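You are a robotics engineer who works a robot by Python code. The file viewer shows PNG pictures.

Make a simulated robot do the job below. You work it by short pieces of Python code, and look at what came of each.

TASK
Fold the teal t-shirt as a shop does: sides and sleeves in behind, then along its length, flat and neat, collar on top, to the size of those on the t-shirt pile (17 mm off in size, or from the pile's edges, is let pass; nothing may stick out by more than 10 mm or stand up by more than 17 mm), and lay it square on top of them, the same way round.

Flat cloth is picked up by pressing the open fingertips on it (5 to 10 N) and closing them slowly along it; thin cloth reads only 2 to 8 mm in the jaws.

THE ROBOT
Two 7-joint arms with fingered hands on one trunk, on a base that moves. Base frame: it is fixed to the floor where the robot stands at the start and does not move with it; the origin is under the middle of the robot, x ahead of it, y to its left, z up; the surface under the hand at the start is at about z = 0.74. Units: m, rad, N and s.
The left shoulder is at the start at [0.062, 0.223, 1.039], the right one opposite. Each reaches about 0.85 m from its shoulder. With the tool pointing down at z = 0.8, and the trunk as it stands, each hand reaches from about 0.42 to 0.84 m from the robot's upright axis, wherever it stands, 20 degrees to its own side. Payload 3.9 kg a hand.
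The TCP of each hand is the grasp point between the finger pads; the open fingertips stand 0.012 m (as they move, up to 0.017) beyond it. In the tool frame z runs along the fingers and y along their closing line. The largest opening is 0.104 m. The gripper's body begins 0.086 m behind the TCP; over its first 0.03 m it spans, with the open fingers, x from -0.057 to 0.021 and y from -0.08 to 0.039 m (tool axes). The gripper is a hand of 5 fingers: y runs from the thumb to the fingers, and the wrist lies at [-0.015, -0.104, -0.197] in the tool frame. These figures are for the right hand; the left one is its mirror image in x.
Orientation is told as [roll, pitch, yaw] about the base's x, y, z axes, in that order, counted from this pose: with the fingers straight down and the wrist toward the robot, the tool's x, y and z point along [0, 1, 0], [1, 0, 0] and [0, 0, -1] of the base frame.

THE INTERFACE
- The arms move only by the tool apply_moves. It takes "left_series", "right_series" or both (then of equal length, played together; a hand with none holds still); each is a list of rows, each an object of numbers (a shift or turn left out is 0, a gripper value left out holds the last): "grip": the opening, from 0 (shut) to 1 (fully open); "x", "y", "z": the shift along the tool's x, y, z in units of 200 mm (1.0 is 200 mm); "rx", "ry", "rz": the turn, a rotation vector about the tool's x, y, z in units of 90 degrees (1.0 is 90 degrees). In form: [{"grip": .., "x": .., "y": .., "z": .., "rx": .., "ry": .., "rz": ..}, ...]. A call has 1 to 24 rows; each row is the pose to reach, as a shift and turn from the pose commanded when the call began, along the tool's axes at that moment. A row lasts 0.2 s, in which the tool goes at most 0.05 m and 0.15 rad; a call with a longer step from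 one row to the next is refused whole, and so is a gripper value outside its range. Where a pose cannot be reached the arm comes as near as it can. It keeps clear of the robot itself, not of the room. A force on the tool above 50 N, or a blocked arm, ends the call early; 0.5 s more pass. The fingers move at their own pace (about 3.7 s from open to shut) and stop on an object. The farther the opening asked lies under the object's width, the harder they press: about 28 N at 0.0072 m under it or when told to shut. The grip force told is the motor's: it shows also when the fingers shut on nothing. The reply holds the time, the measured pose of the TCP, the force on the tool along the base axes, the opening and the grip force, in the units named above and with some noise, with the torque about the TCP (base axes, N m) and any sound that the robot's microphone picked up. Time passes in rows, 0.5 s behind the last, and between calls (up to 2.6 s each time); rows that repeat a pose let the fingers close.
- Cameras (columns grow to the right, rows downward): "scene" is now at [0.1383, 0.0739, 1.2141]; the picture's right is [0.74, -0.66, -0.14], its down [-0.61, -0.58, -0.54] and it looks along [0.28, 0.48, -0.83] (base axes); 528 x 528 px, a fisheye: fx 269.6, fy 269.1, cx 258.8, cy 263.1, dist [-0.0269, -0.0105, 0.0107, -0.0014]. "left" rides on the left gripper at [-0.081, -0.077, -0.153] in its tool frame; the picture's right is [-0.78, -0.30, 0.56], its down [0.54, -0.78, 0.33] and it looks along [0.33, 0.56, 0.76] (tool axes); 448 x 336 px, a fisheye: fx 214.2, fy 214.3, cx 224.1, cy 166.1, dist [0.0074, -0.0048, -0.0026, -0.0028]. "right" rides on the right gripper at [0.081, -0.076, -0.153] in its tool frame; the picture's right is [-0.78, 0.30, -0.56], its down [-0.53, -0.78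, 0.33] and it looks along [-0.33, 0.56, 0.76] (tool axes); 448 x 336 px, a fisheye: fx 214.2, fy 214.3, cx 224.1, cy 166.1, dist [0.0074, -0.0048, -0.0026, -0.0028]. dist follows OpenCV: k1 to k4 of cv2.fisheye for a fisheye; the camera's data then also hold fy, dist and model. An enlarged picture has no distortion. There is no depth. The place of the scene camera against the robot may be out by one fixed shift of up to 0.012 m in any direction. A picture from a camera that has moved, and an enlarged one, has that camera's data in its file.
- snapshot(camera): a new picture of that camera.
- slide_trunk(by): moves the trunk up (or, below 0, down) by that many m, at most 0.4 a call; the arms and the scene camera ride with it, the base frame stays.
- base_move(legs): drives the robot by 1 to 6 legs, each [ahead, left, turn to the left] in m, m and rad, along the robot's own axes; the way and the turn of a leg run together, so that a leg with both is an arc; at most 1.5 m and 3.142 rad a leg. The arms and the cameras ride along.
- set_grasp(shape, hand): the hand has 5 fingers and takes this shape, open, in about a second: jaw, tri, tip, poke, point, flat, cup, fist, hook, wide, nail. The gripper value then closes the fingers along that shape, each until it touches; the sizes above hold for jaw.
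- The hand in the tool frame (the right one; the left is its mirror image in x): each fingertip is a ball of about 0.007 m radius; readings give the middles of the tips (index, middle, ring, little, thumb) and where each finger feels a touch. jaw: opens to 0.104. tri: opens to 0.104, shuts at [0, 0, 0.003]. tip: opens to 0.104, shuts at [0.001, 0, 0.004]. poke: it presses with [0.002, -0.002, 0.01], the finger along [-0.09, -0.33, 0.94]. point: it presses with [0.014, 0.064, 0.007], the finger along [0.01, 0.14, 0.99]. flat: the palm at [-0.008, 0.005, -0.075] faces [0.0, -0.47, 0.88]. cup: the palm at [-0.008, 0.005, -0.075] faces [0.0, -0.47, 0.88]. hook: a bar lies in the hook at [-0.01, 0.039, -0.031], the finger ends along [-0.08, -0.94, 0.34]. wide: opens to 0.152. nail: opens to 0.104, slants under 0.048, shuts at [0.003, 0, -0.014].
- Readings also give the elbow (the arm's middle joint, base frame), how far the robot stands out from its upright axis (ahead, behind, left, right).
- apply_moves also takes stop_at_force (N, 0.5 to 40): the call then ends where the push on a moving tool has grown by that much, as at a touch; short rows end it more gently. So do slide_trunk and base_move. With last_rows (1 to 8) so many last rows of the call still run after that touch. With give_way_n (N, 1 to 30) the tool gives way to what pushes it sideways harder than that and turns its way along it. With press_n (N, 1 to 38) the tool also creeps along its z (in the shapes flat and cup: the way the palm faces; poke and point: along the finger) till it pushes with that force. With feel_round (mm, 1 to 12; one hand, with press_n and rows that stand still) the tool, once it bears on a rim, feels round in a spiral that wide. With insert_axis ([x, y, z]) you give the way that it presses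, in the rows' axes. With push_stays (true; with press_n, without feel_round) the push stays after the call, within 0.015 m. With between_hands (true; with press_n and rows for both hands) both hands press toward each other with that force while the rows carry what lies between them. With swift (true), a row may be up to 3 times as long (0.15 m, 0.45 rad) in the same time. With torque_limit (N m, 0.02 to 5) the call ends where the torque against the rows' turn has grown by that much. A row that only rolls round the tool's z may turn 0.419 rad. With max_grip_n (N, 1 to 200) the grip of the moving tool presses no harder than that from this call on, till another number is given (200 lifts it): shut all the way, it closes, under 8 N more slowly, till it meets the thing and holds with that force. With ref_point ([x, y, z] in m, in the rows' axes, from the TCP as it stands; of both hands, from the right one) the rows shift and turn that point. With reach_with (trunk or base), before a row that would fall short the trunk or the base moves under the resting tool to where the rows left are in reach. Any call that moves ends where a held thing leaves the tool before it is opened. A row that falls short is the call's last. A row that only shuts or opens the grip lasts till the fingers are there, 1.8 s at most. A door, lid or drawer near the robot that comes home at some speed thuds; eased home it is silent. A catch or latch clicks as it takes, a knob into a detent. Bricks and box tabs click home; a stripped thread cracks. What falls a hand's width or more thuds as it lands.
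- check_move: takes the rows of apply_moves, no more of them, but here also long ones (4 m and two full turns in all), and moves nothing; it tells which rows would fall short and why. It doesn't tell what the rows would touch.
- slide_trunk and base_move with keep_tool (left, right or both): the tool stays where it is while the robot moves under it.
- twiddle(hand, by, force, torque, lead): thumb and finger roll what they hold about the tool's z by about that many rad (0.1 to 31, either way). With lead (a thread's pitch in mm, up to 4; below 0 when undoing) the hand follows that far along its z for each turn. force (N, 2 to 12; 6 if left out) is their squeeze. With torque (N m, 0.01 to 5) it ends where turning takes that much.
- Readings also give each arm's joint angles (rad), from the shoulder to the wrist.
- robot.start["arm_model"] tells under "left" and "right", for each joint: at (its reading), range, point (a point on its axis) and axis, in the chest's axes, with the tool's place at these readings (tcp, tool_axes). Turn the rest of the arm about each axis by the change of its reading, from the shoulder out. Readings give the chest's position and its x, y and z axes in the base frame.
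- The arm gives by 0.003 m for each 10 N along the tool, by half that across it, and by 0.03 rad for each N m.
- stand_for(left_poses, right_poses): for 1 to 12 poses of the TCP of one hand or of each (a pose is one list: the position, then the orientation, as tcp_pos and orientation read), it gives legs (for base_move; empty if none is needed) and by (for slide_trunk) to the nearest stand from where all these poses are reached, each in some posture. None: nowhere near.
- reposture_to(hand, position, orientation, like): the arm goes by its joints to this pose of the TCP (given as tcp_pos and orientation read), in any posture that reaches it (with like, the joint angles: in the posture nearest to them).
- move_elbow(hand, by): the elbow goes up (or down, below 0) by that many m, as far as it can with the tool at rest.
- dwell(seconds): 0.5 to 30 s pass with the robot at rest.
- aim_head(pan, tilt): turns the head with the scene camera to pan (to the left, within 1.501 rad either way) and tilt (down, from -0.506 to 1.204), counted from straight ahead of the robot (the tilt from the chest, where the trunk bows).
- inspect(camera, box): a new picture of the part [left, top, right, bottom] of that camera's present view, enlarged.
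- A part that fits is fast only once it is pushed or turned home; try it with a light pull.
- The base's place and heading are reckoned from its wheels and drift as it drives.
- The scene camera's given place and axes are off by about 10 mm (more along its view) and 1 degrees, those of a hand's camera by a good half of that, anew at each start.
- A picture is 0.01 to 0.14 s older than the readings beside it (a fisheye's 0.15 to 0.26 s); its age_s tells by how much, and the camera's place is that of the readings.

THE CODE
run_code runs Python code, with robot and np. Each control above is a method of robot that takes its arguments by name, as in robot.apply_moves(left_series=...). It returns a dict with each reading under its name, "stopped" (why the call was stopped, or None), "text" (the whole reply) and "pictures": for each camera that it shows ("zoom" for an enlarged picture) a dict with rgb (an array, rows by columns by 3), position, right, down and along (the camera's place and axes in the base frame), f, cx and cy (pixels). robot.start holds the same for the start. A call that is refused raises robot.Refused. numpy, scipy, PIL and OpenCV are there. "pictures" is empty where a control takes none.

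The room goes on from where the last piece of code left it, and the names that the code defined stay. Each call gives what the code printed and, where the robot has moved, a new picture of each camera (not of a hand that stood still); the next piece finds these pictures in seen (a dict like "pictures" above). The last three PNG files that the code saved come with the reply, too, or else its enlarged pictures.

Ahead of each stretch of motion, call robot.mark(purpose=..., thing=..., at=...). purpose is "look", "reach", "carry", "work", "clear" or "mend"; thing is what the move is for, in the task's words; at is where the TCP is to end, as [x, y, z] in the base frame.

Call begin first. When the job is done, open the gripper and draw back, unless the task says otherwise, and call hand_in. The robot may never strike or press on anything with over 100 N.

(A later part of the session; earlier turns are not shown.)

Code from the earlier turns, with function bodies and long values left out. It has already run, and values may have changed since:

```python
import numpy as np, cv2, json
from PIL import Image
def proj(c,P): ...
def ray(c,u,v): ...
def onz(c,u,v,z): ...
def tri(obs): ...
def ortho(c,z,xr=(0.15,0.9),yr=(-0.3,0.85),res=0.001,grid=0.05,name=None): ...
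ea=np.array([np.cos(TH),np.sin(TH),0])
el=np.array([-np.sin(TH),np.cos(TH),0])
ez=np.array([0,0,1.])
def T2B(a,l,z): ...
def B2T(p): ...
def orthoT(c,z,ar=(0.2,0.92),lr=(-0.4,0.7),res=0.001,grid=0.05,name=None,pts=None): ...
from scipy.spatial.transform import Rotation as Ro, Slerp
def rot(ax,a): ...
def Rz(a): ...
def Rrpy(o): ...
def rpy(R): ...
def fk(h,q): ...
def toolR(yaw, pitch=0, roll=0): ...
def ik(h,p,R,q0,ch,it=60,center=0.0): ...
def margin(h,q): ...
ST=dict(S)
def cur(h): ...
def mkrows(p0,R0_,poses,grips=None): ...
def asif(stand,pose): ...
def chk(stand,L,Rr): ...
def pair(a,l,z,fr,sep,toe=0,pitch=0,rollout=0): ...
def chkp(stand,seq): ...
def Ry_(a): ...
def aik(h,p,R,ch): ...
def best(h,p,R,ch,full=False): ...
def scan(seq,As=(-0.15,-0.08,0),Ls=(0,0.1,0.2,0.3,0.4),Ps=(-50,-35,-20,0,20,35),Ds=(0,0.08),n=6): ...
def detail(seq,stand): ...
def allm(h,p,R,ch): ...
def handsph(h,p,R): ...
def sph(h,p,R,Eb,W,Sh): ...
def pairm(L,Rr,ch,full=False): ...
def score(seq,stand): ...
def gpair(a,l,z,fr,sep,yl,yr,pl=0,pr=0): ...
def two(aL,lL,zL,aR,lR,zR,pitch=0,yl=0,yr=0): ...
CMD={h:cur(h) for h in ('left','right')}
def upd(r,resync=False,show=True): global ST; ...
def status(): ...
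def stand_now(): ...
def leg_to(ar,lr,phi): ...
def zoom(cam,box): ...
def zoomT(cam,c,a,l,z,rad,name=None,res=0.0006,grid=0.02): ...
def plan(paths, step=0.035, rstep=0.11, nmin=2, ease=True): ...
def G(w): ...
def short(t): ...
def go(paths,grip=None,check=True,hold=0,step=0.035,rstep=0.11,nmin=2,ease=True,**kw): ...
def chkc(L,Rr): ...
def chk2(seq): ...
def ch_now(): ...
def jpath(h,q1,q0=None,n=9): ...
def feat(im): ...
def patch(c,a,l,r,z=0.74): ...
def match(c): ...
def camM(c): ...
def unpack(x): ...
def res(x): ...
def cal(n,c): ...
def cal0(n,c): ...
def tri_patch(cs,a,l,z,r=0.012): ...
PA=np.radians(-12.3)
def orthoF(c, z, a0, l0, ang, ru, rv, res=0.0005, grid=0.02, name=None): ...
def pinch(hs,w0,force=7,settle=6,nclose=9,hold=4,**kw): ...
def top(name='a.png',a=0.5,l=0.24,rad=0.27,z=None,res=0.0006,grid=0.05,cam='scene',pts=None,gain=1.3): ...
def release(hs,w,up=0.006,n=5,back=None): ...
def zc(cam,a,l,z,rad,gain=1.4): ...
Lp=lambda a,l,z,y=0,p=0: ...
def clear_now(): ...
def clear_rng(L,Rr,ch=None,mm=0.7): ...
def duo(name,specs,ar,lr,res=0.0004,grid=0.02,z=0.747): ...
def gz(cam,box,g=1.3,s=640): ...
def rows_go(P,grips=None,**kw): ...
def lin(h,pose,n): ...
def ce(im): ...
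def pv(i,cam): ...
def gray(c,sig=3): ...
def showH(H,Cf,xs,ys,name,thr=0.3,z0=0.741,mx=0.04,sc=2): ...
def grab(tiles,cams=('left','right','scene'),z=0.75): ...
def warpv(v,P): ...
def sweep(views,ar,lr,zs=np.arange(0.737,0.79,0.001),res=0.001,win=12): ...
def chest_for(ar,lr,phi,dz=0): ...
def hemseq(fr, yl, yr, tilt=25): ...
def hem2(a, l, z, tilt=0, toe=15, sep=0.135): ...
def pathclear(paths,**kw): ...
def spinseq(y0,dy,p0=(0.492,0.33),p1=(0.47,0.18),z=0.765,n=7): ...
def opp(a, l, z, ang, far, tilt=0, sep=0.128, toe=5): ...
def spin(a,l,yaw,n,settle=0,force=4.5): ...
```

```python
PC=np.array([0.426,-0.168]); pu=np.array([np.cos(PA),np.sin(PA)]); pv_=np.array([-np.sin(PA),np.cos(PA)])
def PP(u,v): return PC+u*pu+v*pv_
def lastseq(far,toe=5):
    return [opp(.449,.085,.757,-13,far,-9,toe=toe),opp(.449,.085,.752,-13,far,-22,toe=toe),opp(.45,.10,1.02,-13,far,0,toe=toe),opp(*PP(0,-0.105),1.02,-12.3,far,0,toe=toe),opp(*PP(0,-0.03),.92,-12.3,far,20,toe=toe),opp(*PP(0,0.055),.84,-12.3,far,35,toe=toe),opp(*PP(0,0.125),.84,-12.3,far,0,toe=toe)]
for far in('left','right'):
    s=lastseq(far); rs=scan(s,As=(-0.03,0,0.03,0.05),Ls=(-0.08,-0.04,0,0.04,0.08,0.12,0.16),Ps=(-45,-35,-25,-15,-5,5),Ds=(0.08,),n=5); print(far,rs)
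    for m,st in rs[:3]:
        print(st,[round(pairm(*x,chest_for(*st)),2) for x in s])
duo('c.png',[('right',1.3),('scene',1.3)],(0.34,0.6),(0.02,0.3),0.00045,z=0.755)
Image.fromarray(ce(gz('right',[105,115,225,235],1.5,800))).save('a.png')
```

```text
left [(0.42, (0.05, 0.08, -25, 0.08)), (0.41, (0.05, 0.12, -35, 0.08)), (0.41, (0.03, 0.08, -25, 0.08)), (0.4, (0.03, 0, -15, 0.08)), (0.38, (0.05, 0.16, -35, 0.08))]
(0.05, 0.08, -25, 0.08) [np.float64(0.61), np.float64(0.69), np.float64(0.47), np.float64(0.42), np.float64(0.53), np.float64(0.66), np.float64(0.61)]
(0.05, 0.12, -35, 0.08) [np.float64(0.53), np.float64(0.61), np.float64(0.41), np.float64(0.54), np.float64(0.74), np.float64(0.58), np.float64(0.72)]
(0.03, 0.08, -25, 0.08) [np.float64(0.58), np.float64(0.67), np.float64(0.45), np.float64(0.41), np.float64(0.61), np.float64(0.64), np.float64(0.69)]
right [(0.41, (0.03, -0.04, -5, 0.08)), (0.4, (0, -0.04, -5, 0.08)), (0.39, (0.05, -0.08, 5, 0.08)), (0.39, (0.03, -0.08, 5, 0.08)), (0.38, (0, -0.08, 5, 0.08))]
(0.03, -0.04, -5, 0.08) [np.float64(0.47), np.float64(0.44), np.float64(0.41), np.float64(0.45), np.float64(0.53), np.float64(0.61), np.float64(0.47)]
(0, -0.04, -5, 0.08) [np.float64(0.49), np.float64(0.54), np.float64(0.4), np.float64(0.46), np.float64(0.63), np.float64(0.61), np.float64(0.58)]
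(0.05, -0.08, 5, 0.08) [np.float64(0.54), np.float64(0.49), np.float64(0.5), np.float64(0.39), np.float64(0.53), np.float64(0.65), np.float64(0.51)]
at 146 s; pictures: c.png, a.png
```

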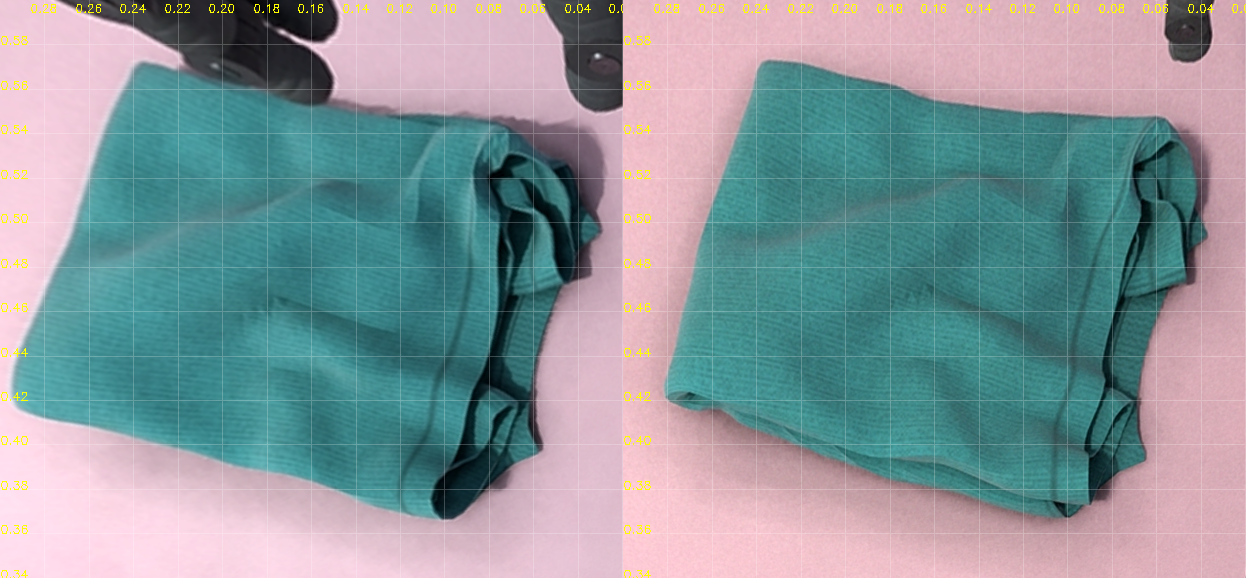

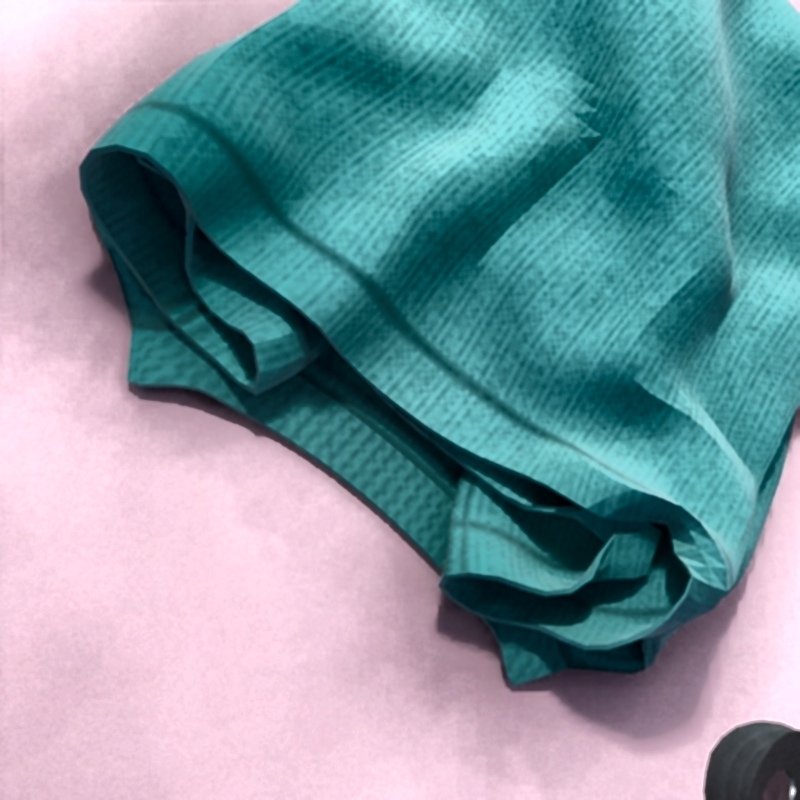

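```python
robot.mark(purpose='reach',thing='folded teal t-shirt, collar end',at=T2B(0.51,0.07,0.757).tolist())
r=upd(robot.base_move(legs=[leg_to(0.045,0.09,-27)]),True); print(stand_now())
t9=top('a.png',a=0.46,l=0.14,rad=0.16,res=0.0004,grid=0.02,z=0.75)
zp_=zc('scene',0.426,-0.168,0.796,0.15,1.1)
orthoF(zp_,0.796,0.425,-0.166,PA,(-0.12,0.12),(-0.14,0.15),0.0004,0.02,'b.png');
```

```text
t 148.9 stopped None
  left [0.5779 0.106  0.9303] [-2.000e-01 -1.000e-01 -1.179e+02] F [0.4, 0.3, -0.2] w 0.0296 g 0.1 q [ 1.26  1.   -1.01  1.6   1.92 -1.47 -1.03] el [0.46 0.43 1.06]
  right [ 0.2846 -0.3146  0.8772] [ 0.   0.  42.3] F [-0.4, -0.3, -0.6] w 0.06 g 0.0 q [ 1.57  1.31 -1.65  2.02  1.87 -0.89 -0.66] el [-0.08 -0.45  1.12]
(np.float64(0.0451), np.float64(0.0909), np.float64(-27.63))
at 149 s; pictures: scene, right, left, a.png, b.png
```

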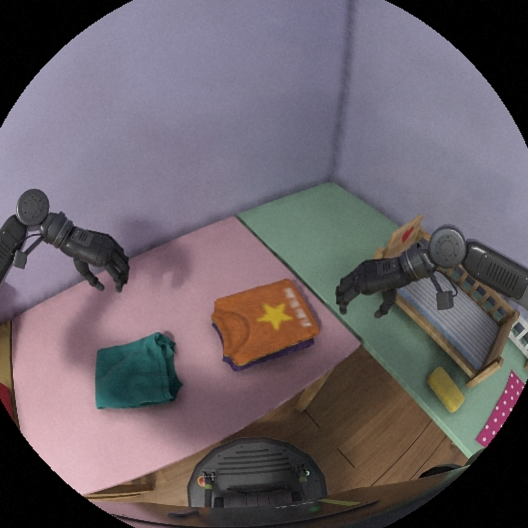

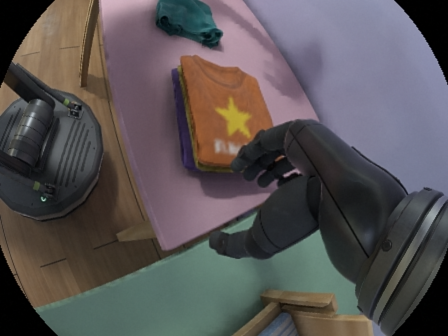

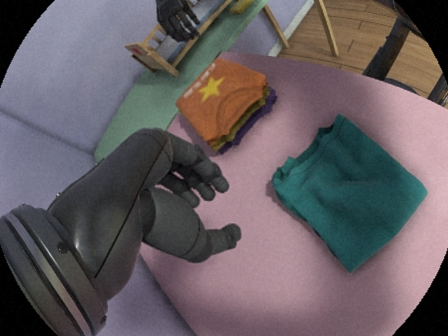

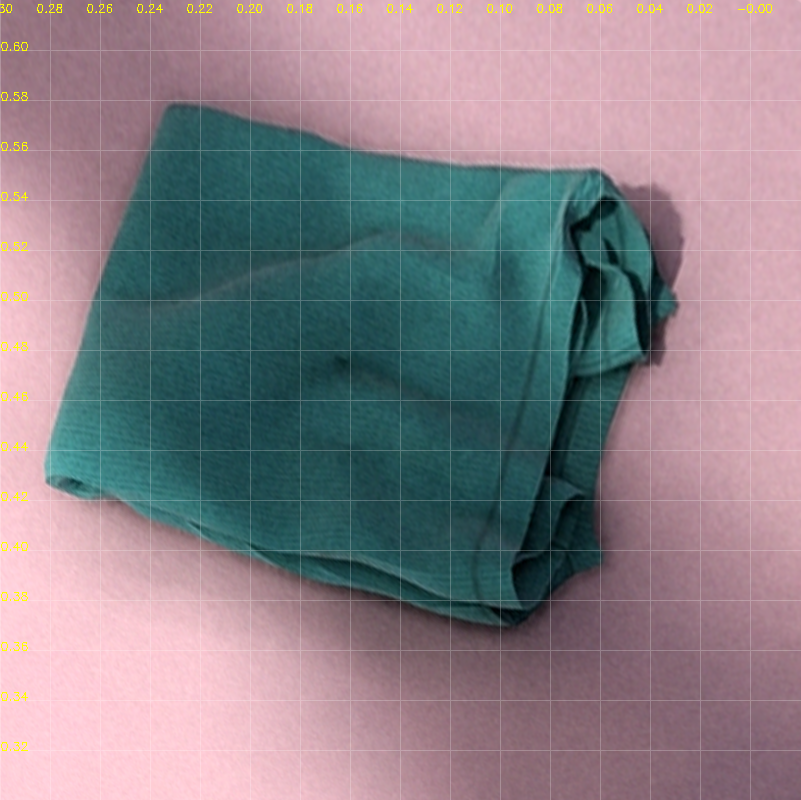

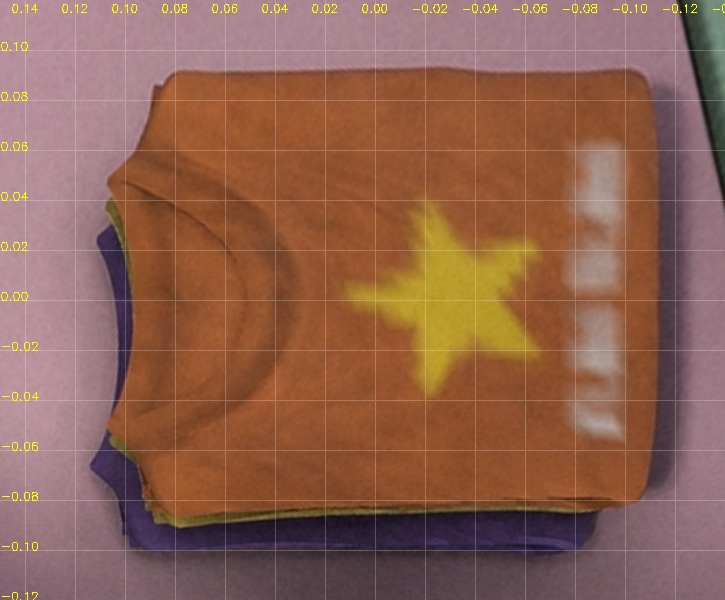

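```python
KA=np.radians(-15); K0=(0.465,0.16)
ims=[orthoF(zc(cam,0.465,0.15,0.755,0.14,g),0.752,*K0,KA,(-0.11,0.11),(-0.14,0.13),0.00042,0.02) for cam,g in(('left',1.5),('scene',1.4))]
Image.fromarray(np.hstack(ims)).save('a.png')
VC=grab([(0.45,0.10,0.09),(0.48,0.21,0.09)],z=0.76)
H,Cf,xs,ys=sweep([VC[0],VC[2]],(0.35,0.59),(0.02,0.29),zs=np.arange(0.737,0.795,0.001),win=15); showH(H,Cf,xs,ys,'b.png',thr=0.25,mx=0.06,sc=3)
```

```text
at 149 s; pictures: a.png, b.png
```

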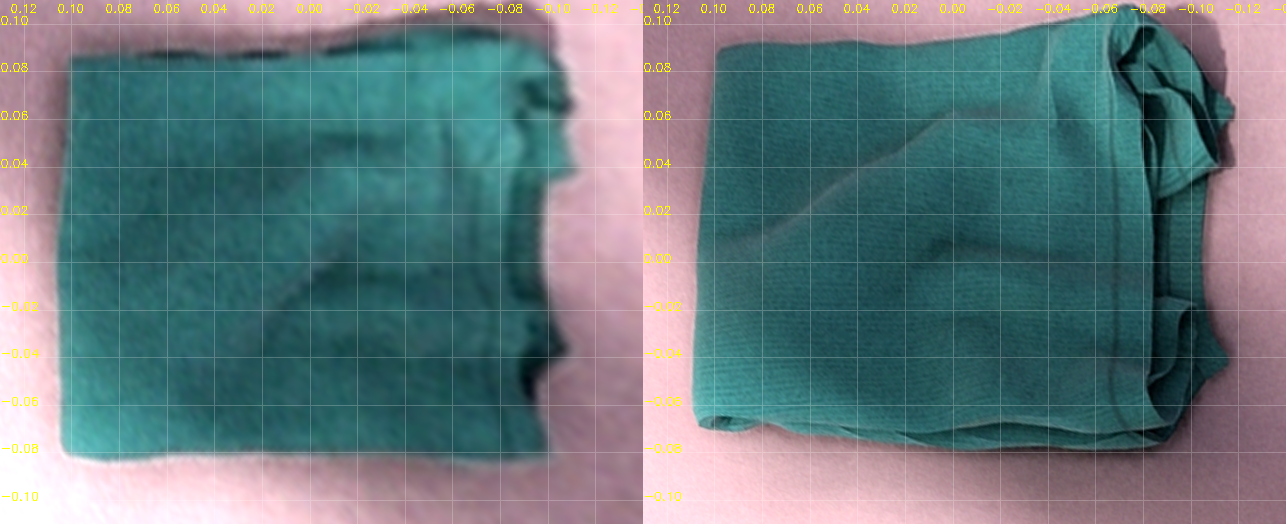

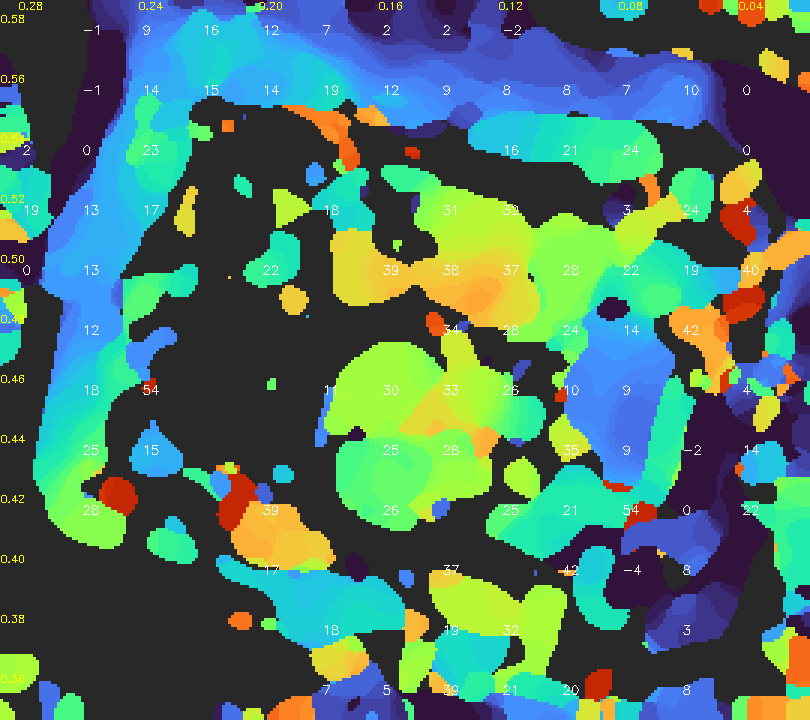

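```python
ku=np.cos(KA)*ea+np.sin(KA)*el; kv=-np.sin(KA)*ea+np.cos(KA)*el; KO=T2B(*K0,0); ZTAB=0.7395
def scoop(h,u,vin,w,dh,up=0,toe=4):
    t=np.arcsin(dh/(w+0.014)); R=Rz(KA)@rot(ea,t)@toolR(-90+0 if h=='left' else 90-0)
    R=Rz(np.radians(toe if h=='left' else -toe))@R
    yin=-(w/2+0.007) if h=='left' else (w/2+0.007)
    tip=KO+u*ku+vin*kv+ez*(ZTAB+0.007+dh+up)
    return tip-R@np.array([0,yin,0.0035]),R
SP={'left':dict(u=0.066,vin=-0.056,dh=0.0085),'right':dict(u=-0.054,vin=-0.056,dh=0.010)}; W0={'left':0.055,'right':0.046}
pre={h:scoop(h,w=W0[h],up=0.04,**SP[h]) for h in SP}
for h in SP:
    p,R=scoop(h,w=W0[h],**SP[h]); o=p+R@np.array([0,(1 if h=='left' else -1)*(W0[h]/2+0.007),0.0035]); print(h,B2T(p).round(4),'outer',((o-KO)@ku).round(4),((o-KO)@kv).round(4),o[2].round(4))
print(clear_rng(pre['left'],pre['right']),clear_rng(*[scoop(h,w=0.012,**SP[h]) for h in SP]))
paths={'left':[Lp(.55,.085,.88,-110),Lp(.525,.07,.84,-104,-5),pre['left']],'right':[Lp(.34,-.10,.88,58),Lp(.378,.055,.855,68,5),pre['right']]}
for x in pathclear(paths): print(x)
```

```text
left [0.5076 0.0548 0.7542] outer 0.0708 -0.1243 0.7465
right [0.3885 0.0914 0.755 ] outer -0.0581 -0.115 0.7465
m 0.64 0.62 clear 0.030..0.030 m 0.70 0.66 clear 0.036..0.036
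m 0.73 0.48 clear 0.379..0.379
m 0.81 0.37 clear 0.275..0.275
m 0.77 0.36 clear 0.170..0.170
m 0.70 0.46 clear 0.087..0.087
m 0.64 0.63 clear 0.046..0.046
m 0.64 0.62 clear 0.030..0.030
at 149 s; pictures: none, as the robot has not moved
```

```python
r=go(paths,grip={h:G(W0[h]) for h in W0},step=0.036,rstep=0.12); print(clear_now())
ims=[]
for h in('left','right'):
    p,R=cur(h); tips=p+np.array(ST[h+'_fingertips'])@R.T; k=np.c_[(tips-KO)@ku,(tips-KO)@kv]; t=B2T(p); u0=SP[h]['u']
    c=dict(zc(h,t[0],t[1],0.75,0.07,1.5)); M=Rz(-KA); c['position']=M@(c['position']-KO)
    for kk in('right','down','along'): c[kk]=M@c[kk]
    ims.append(orthoT(c,0.745,ar=(u0-0.06,u0+0.06),lr=(-0.15,-0.03),res=0.00022,grid=0.02,pts=k)[:540,:540])
Image.fromarray(np.hstack(ims)).save('a.png')
```

```text
rows 15
t 153.1 stopped None
  left [0.5075 0.055  0.794 ] [-1.000e-01  7.000e+00 -1.011e+02] F [0.0, 0.1, 0.1] w 0.0544 g 0.2 q [ 1.04  0.94 -1.18  1.88  1.44 -1.09 -0.48] el [0.45 0.42 1.01]
  right [0.3889 0.0903 0.7951] [-0.  -9.5 71.1] F [-0.2, -0.2, -0.4] w 0.046 g 0.1 q [ 1.35  0.22 -1.74  1.81  1.32 -0.61 -0.13] el [ 0.22 -0.31  1.03]
0.029640812952663048
at 153 s; pictures: scene, right, left, a.png
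```

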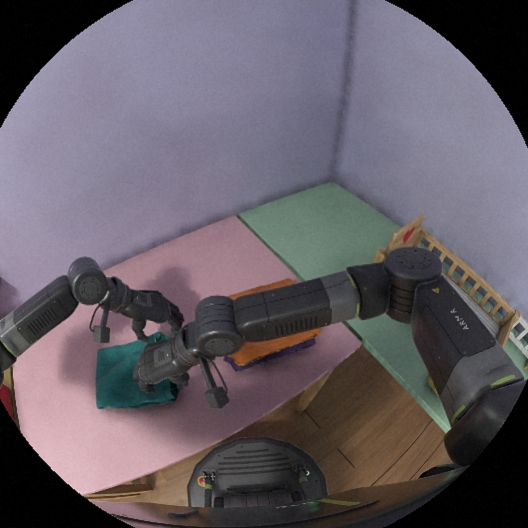

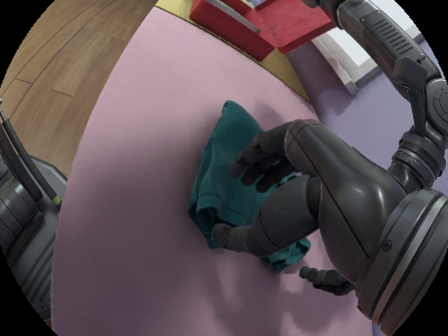

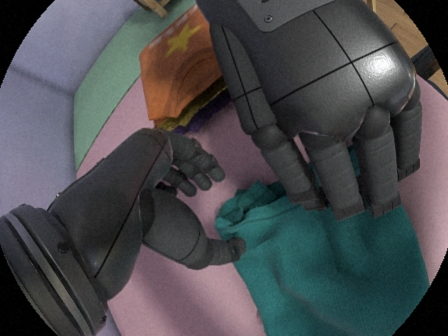

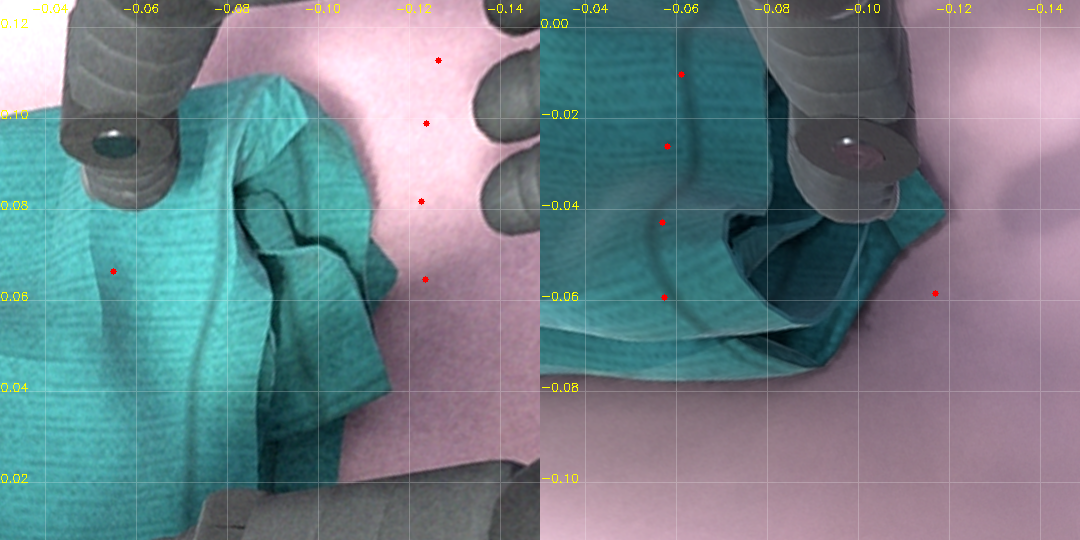

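```python
r=go({h:[scoop(h,w=W0[h],up=0.003,**SP[h])] for h in SP},step=0.012)
kw={};last={}
for h in SP:
    ws=[W0[h]]*6+list(np.linspace(W0[h],0.012,11)[1:])+[0.012]*5
    ups=[0.003]*6+list(np.linspace(0.003,0.0015,11)[1:])+[0.0015]*5
    gs=[G(w) for w in ws[:16]]+[0]*5
    ps=[scoop(h,w=w,up=u,**SP[h]) for w,u in zip(ws,ups)]
    kw[h+'_series']=mkrows(*CMD[h],ps,gs); last[h]=ps[-1]
t=robot.check_move(**kw)['text']; print(short(t))
if 'every row' in t:
    r=robot.apply_moves(**kw,press_n=7)
    for h in SP: CMD[h]=last[h]
    upd(r)
    for h in SP: CMD[h]=(cur(h)[0],last[h][1]); print(r.get(h+'_fingertips'),r.get(h+'_touch'),B2T(last[h][0]).round(4))
    Image.fromarray(np.hstack([ce(gz('left',[165,135,295,265],1.5)),ce(gz('right',[160,135,290,265],1.6))])).save('a.png')
    Image.fromarray(ce(gz('scene',[85,315,195,425],1.5,700))).save('b.png')
```

```text
rows 6
t 154.6 stopped None
  left [0.5081 0.0554 0.7571] [-1.000e-01  7.000e+00 -1.011e+02] F [0.2, 0.0, 0.3] w 0.0544 g 0.0 q [ 0.99  0.92 -1.23  1.82  1.41 -1.01 -0.52] el [0.45 0.42 1.  ]
  right [0.3892 0.0908 0.7586] [-0.  -9.5 71.1] F [-0.6, -0.2, 0.1] w 0.046 g 0.1 q [ 1.29  0.2  -1.79  1.74  1.3  -0.55 -0.18] el [ 0.22 -0.3   1.01]
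every row is in reach
t 160.1 stopped None
  left [0.5121 0.0741 0.7544] [   0.2   18.5 -101.1] F [1.3, -1.4, 6.4] w 0.0112 g 28.3 q [ 1.06  0.87 -1.28  1.81  1.3  -1.19 -0.42] el [0.46 0.4  1.01]
  right [0.3948 0.1077 0.7531] [ -0.1 -23.   71.2] F [-0.5, -1.7, 7.5] w 0.0084 g 28.4 q [ 1.16  0.25 -1.76  1.68  1.54 -0.34 -0.56] el [ 0.19 -0.31  0.97]
[[-0.0057, 0.0123, 0.003], [0.0111, 0.0138, 0.003], [0.0274, 0.0091, -0.0003], [0.0433, 0.0105, -0.0125], [-0.0015, -0.0051, 0.0002]] [[-0.0079, 0.013, 0.0114], None, None, None, None] [0.5117 0.0756 0.7556]
[[0.0062, 0.0145, 0.0044], [-0.0118, 0.0134, 0.0019], [-0.0271, 0.0084, 0.0], [-0.0424, 0.0104, -0.0124], [0.0005, 0.0003, -0.0015]] None [0.394  0.1073 0.7562]
at 161 s; pictures: scene, right, left, a.png, b.png
```

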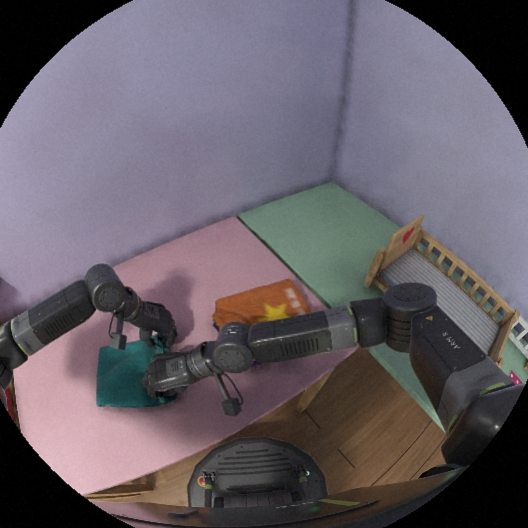

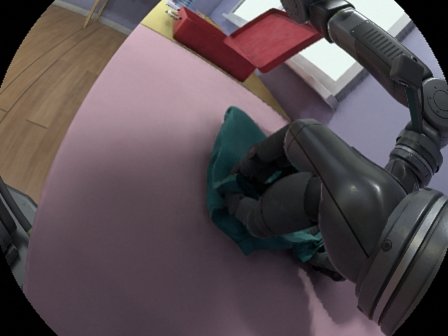

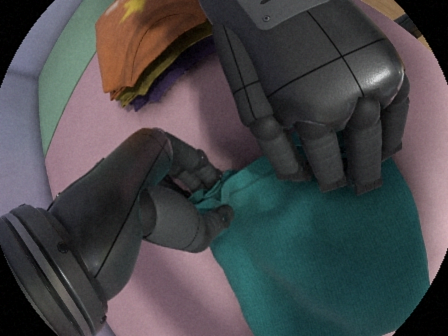

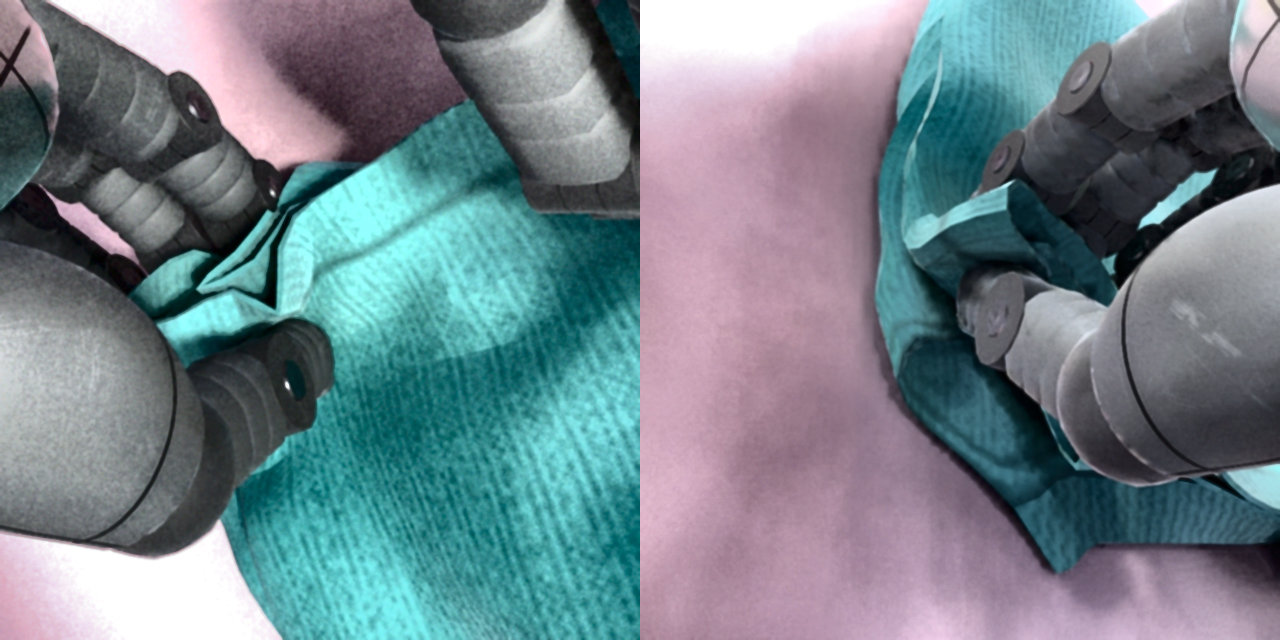

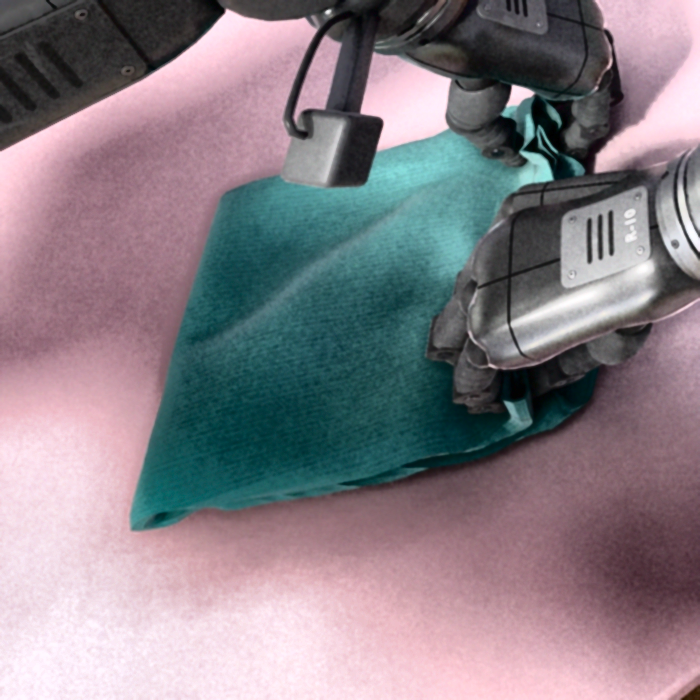

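```python
robot.mark(purpose='mend',thing='folded teal t-shirt, near shoulder',at=T2B(0.389,0.092,0.756).tolist())
SP['right']=dict(u=-0.053,vin=-0.056,dh=0.0145)
ws=np.linspace(0.012,0.046,9)[1:]
ps=[scoop('right',-0.053,-0.056,w,dh,up) for w,dh,up in zip(ws,np.linspace(0.010,0.0145,8),[0.003,0.005,0.006,0.006,0.006,0.005,0.004,0.003])]
r=rows_go({'right':ps+[ps[-1]]*2},{'right':[G(w) for w in ws]+[G(0.046)]*2})
r=robot.apply_moves(right_series=[{}]*6,press_n=7,push_stays=True); upd(r); print(r.get('right_fingertips'),r.get('right_touch'))
p,R=cur('right'); tips=p+np.array(ST['right_fingertips'])@R.T; print(np.c_[(tips-KO)@ku,(tips-KO)@kv,tips[:,2]-0.007-ZTAB].round(4))
Image.fromarray(ce(gz('right',[160,140,290,270],1.6))).save('a.png')
```

```text
t 163.2 stopped None
  left [0.5121 0.0744 0.7544] [   0.2   18.5 -101.1] F [0.9, -1.4, 6.7] w 0.0112 g 27.8 q [ 1.06  0.87 -1.28  1.81  1.3  -1.19 -0.42] el [0.46 0.4  1.01]
  right [0.3907 0.0925 0.7608] [  0.1 -13.9  70.9] F [0.0, 1.7, 9.0] w 0.0472 g 0.0 q [ 1.26  0.23 -1.78  1.74  1.35 -0.48 -0.26] el [ 0.21 -0.31  1.  ]
t 165.0 stopped None
  left [0.5105 0.0747 0.755 ] [   0.    18.7 -100.9] F [-1.7, -1.2, 9.1] w 0.0084 g 28.1 q [ 1.06  0.87 -1.28  1.82  1.3  -1.2  -0.41] el [0.46 0.4  1.01]
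  right [0.3899 0.0917 0.7608] [  0.  -13.8  71. ] F [0.4, 1.0, 5.8] w 0.0464 g 0.1 q [ 1.26  0.23 -1.79  1.74  1.35 -0.48 -0.26] el [ 0.21 -0.31  1.  ]
[[0.0059, 0.0295, 0.0033], [-0.0109, 0.03, 0.0042], [-0.0283, 0.0304, 0.0001], [-0.0427, 0.0317, -0.0121], [-0.0001, -0.0313, 0.0031]] None
[[-0.0587 -0.0556  0.0181]
 [-0.0419 -0.0561  0.0174]
 [-0.0246 -0.0579  0.0215]
 [-0.0103 -0.0606  0.0336]
 [-0.0569 -0.115   0.0038]]
at 165 s; pictures: scene, right, left, a.png
```

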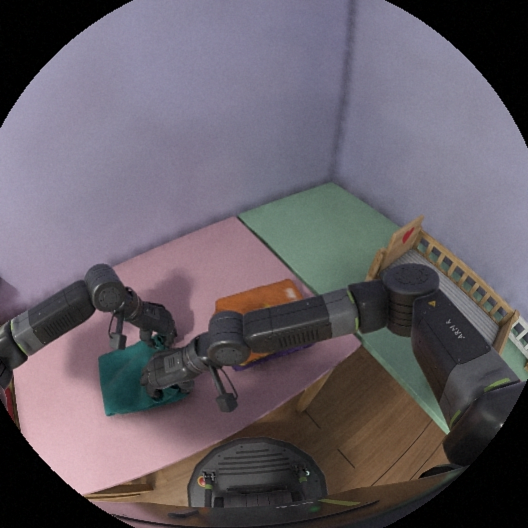

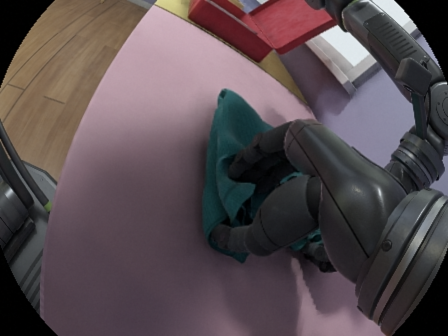

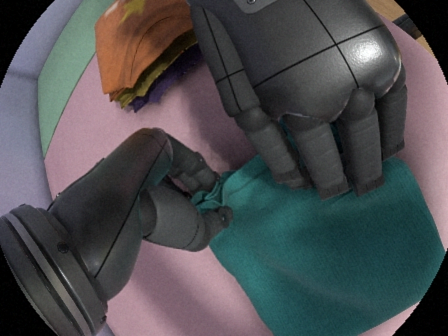

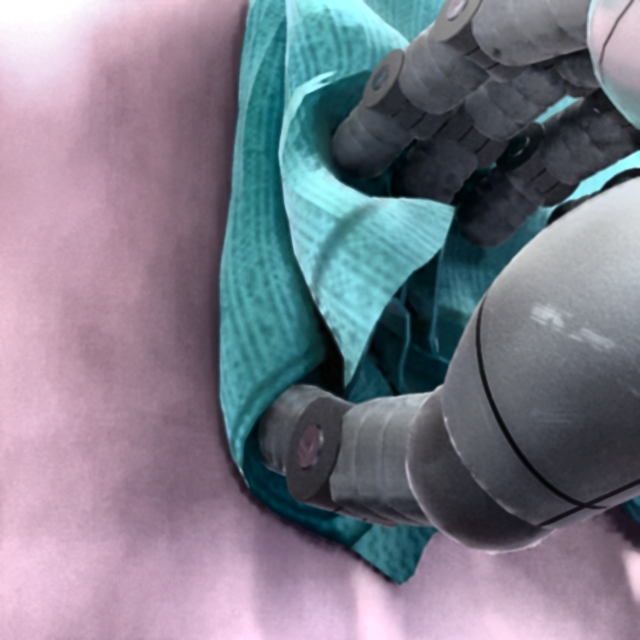

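```python
def kview(cam,g,z=0.75,ru=(-0.12,0.12),rv=(-0.16,0.13),res=0.00045,pts=None):
    c=dict(zc(cam,0.45,0.14,0.755,0.15,g)); M=Rz(-KA); c['position']=M@(c['position']-KO)
    for kk in('right','down','along'): c[kk]=M@c[kk]
    return orthoT(c,z,ar=ru,lr=rv,res=res,grid=0.02,pts=pts)
Image.fromarray(np.hstack([kview('scene',1.5),kview('left',1.6)])).save('a.png')
Image.fromarray(kview('right',1.7,0.745,(-0.11,0.05),(-0.16,0.13),0.0003)).save('b.png')
Image.fromarray(np.hstack([ce(gz('left',[165,135,295,265],1.5)),ce(gz('right',[190,80,340,290],1.6))])).save('c.png')
```

```text
at 165 s; pictures: a.png, b.png, c.png
```

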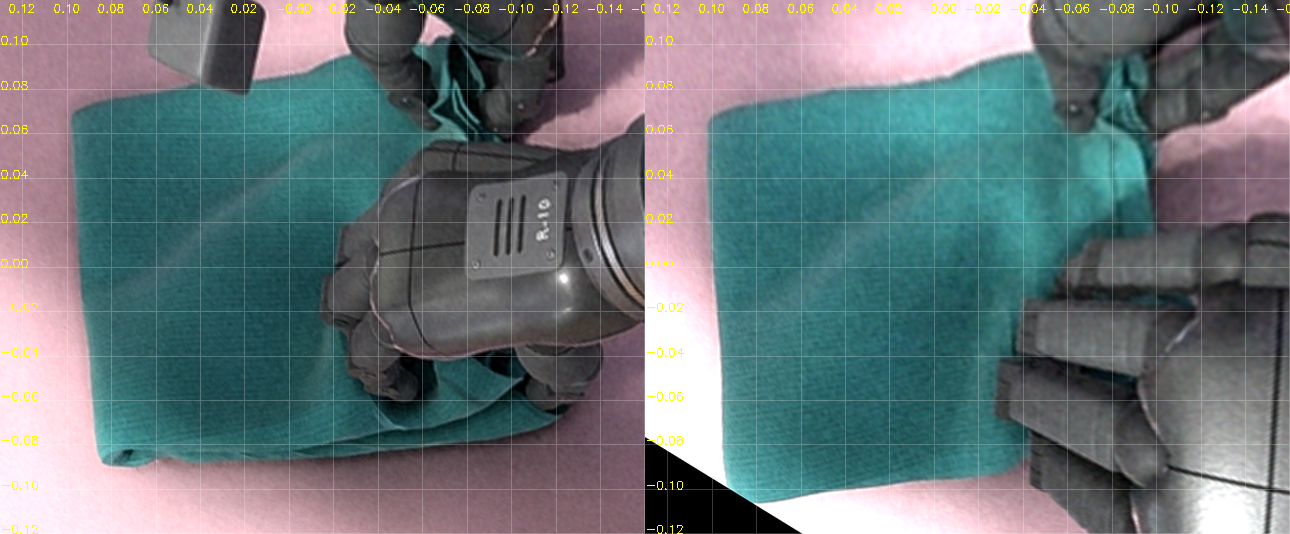

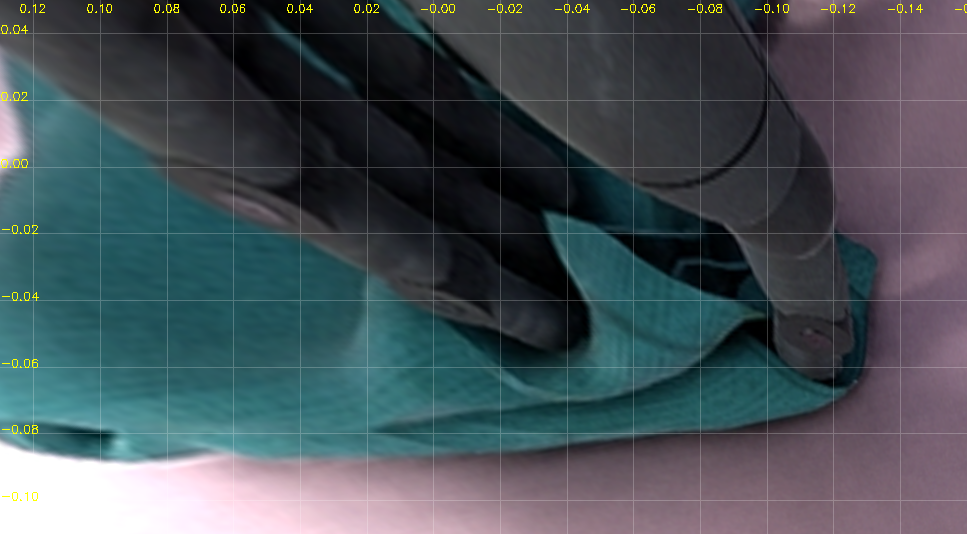

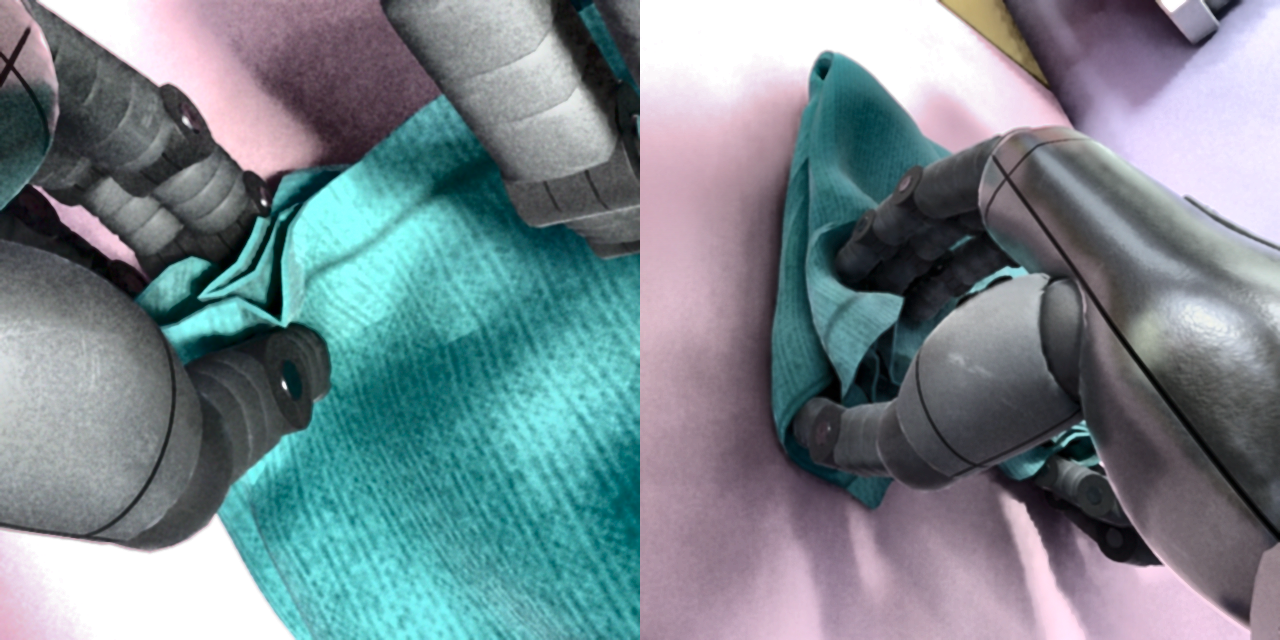

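```python
CMD['right']=(cur('right')[0],CMD['right'][1])
ps=[scoop('right',-0.053,v,0.046,dh,0.0036) for v,dh in zip(np.linspace(-0.056,-0.047,5)[1:],np.linspace(0.0145,0.0075,5)[1:])]
ps+=[ps[-1]]*4; gs=[G(0.046)]*8
for w in np.linspace(0.046,0.025,7)[1:]: ps.append(scoop('right',-0.053,-0.047,w,0.0075,0.0033)); gs.append(G(w))
ps+=[ps[-1]]*2; gs+=[gs[-1]]*2
r=rows_go({'right':ps},{'right':gs},press_n=8,push_stays=True)
p,R=cur('right'); tips=p+np.array(ST['right_fingertips'])@R.T; print(np.c_[(tips-KO)@ku,(tips-KO)@kv,tips[:,2]-0.007-ZTAB].round(4))
Image.fromarray(np.hstack([ce(gz('right',[170,140,290,260],1.6)),cv2.resize(kview('scene',1.5),(774,640))])).save('a.png')
```

```text
t 168.7 stopped None
  left [0.5122 0.0742 0.7548] [   0.2   18.7 -100.7] F [0.6, -1.1, 8.4] w 0.008 g 28.4 q [ 1.06  0.87 -1.28  1.81  1.3  -1.2  -0.41] el [0.46 0.4  1.01]
  right [0.396  0.1097 0.7563] [ -0.2 -11.4  70.8] F [-0.3, 0.3, 6.8] w 0.0184 g 1.8 q [ 1.26  0.16 -1.78  1.7   1.28 -0.52 -0.18] el [ 0.22 -0.29  1.  ]
[[-0.0586 -0.0516  0.0092]
 [-0.041  -0.052   0.0104]
 [-0.0238 -0.0561  0.0102]
 [-0.0095 -0.0584  0.0243]
 [-0.0534 -0.0775  0.0051]]
at 169 s; pictures: scene, right, a.png
```

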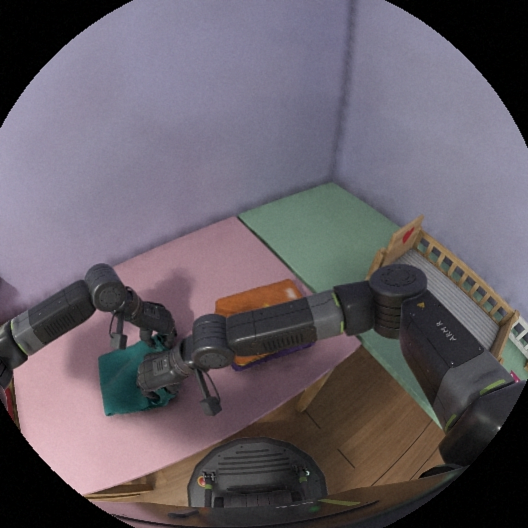

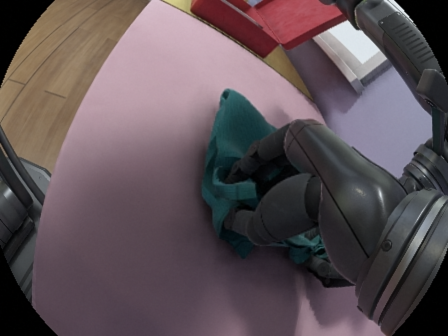

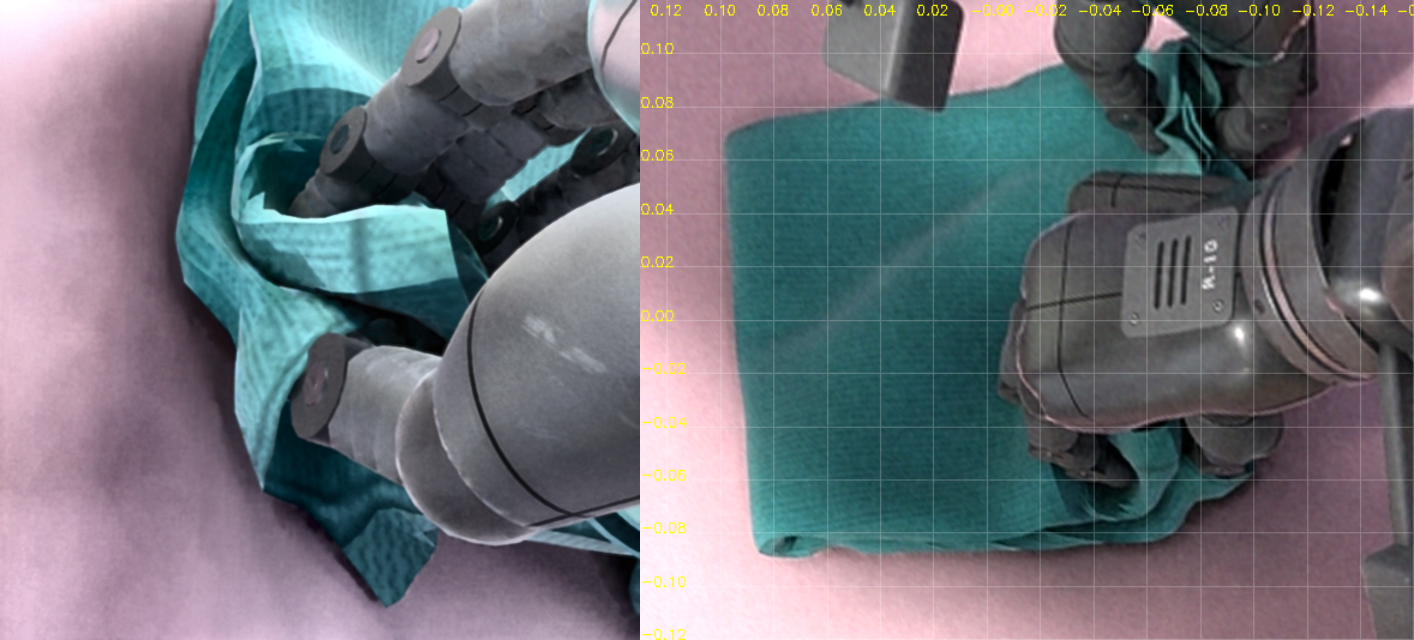

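```python
CMD['right']=(cur('right')[0],CMD['right'][1])
p0,R0_=CMD['right']; e=scoop('right',-0.053,-0.047,0.012,0.0075,0.0033); m=scoop('right',-0.053,-0.047,0.025,0.0075,0.0033)
tgt=(p0+(e[0]-m[0])*np.array([0.5,0.5,1]),e[1])
ps=lin('right',tgt,3)+[tgt]*7
r=rows_go({'right':ps},{'right':[G(0.017),G(0.012),0]+[0]*7},press_n=8)
CMD['right']=(cur('right')[0],CMD['right'][1]); CMD['left']=(cur('left')[0],CMD['left'][1]); print(ST['right_fingertips'])
robot.mark(purpose='carry',thing='folded teal t-shirt',at=T2B(0.39,0.11,0.83).tolist())
def untilt(h,k):
    sl=Slerp([0,1],Ro.from_matrix(np.array([CMD[h][1],Rz(KA)@toolR(-86 if h=='left' else 86)]))); return sl(k).as_matrix()
r=go({h:[(CMD[h][0]+ez*0.025+kv*0.002,untilt(h,0.2)),(CMD[h][0]+ez*0.07+kv*0.012,untilt(h,0.6))] for h in('left','right')},step=0.012,rstep=0.05)
Image.fromarray(np.hstack([ce(gz('left',[165,135,315,285],1.5)),ce(gz('right',[140,130,330,320],1.6))])).save('a.png')
Image.fromarray(ce(gz('scene',[75,305,195,425],1.5,700))).save('b.png')
```

```text
t 171.5 stopped None
  left [0.5122 0.0742 0.7548] [   0.2   18.7 -100.7] F [0.5, -0.6, 8.5] w 0.008 g 27.4 q [ 1.06  0.87 -1.28  1.81  1.3  -1.2  -0.41] el [0.46 0.4  1.01]
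  right [0.3975 0.1122 0.7564] [ -0.1 -17.2  70.7] F [2.0, -0.8, 8.8] w 0.0084 g 28.3 q [ 1.22  0.2  -1.78  1.69  1.35 -0.42 -0.3 ] el [ 0.21 -0.3   0.99]
[[0.0097, 0.0108, 0.0044], [-0.0109, 0.0131, 0.003], [-0.0282, 0.0096, 0.0007], [-0.0426, 0.0087, -0.0115], [0.0, -0.0057, 0.0009]]
rows 8
t 173.6 stopped None
  left [0.515  0.0877 0.8209] [ 1.000e-01  7.400e+00 -1.009e+02] F [0.1, 0.1, -0.6] w 0.0056 g 28.3 q [ 1.06  1.04 -1.14  1.92  1.52 -1.12 -0.52] el [0.44 0.45 1.03]
  right [0.3997 0.1245 0.8215] [-0.1 -6.9 71.1] F [-0.3, -0.2, -1.4] w 0.0064 g 28.5 q [ 1.39  0.09 -1.7   1.76  1.31 -0.7  -0.03] el [ 0.25 -0.28  1.04]
at 174 s; pictures: scene, right, left, a.png, b.png
```

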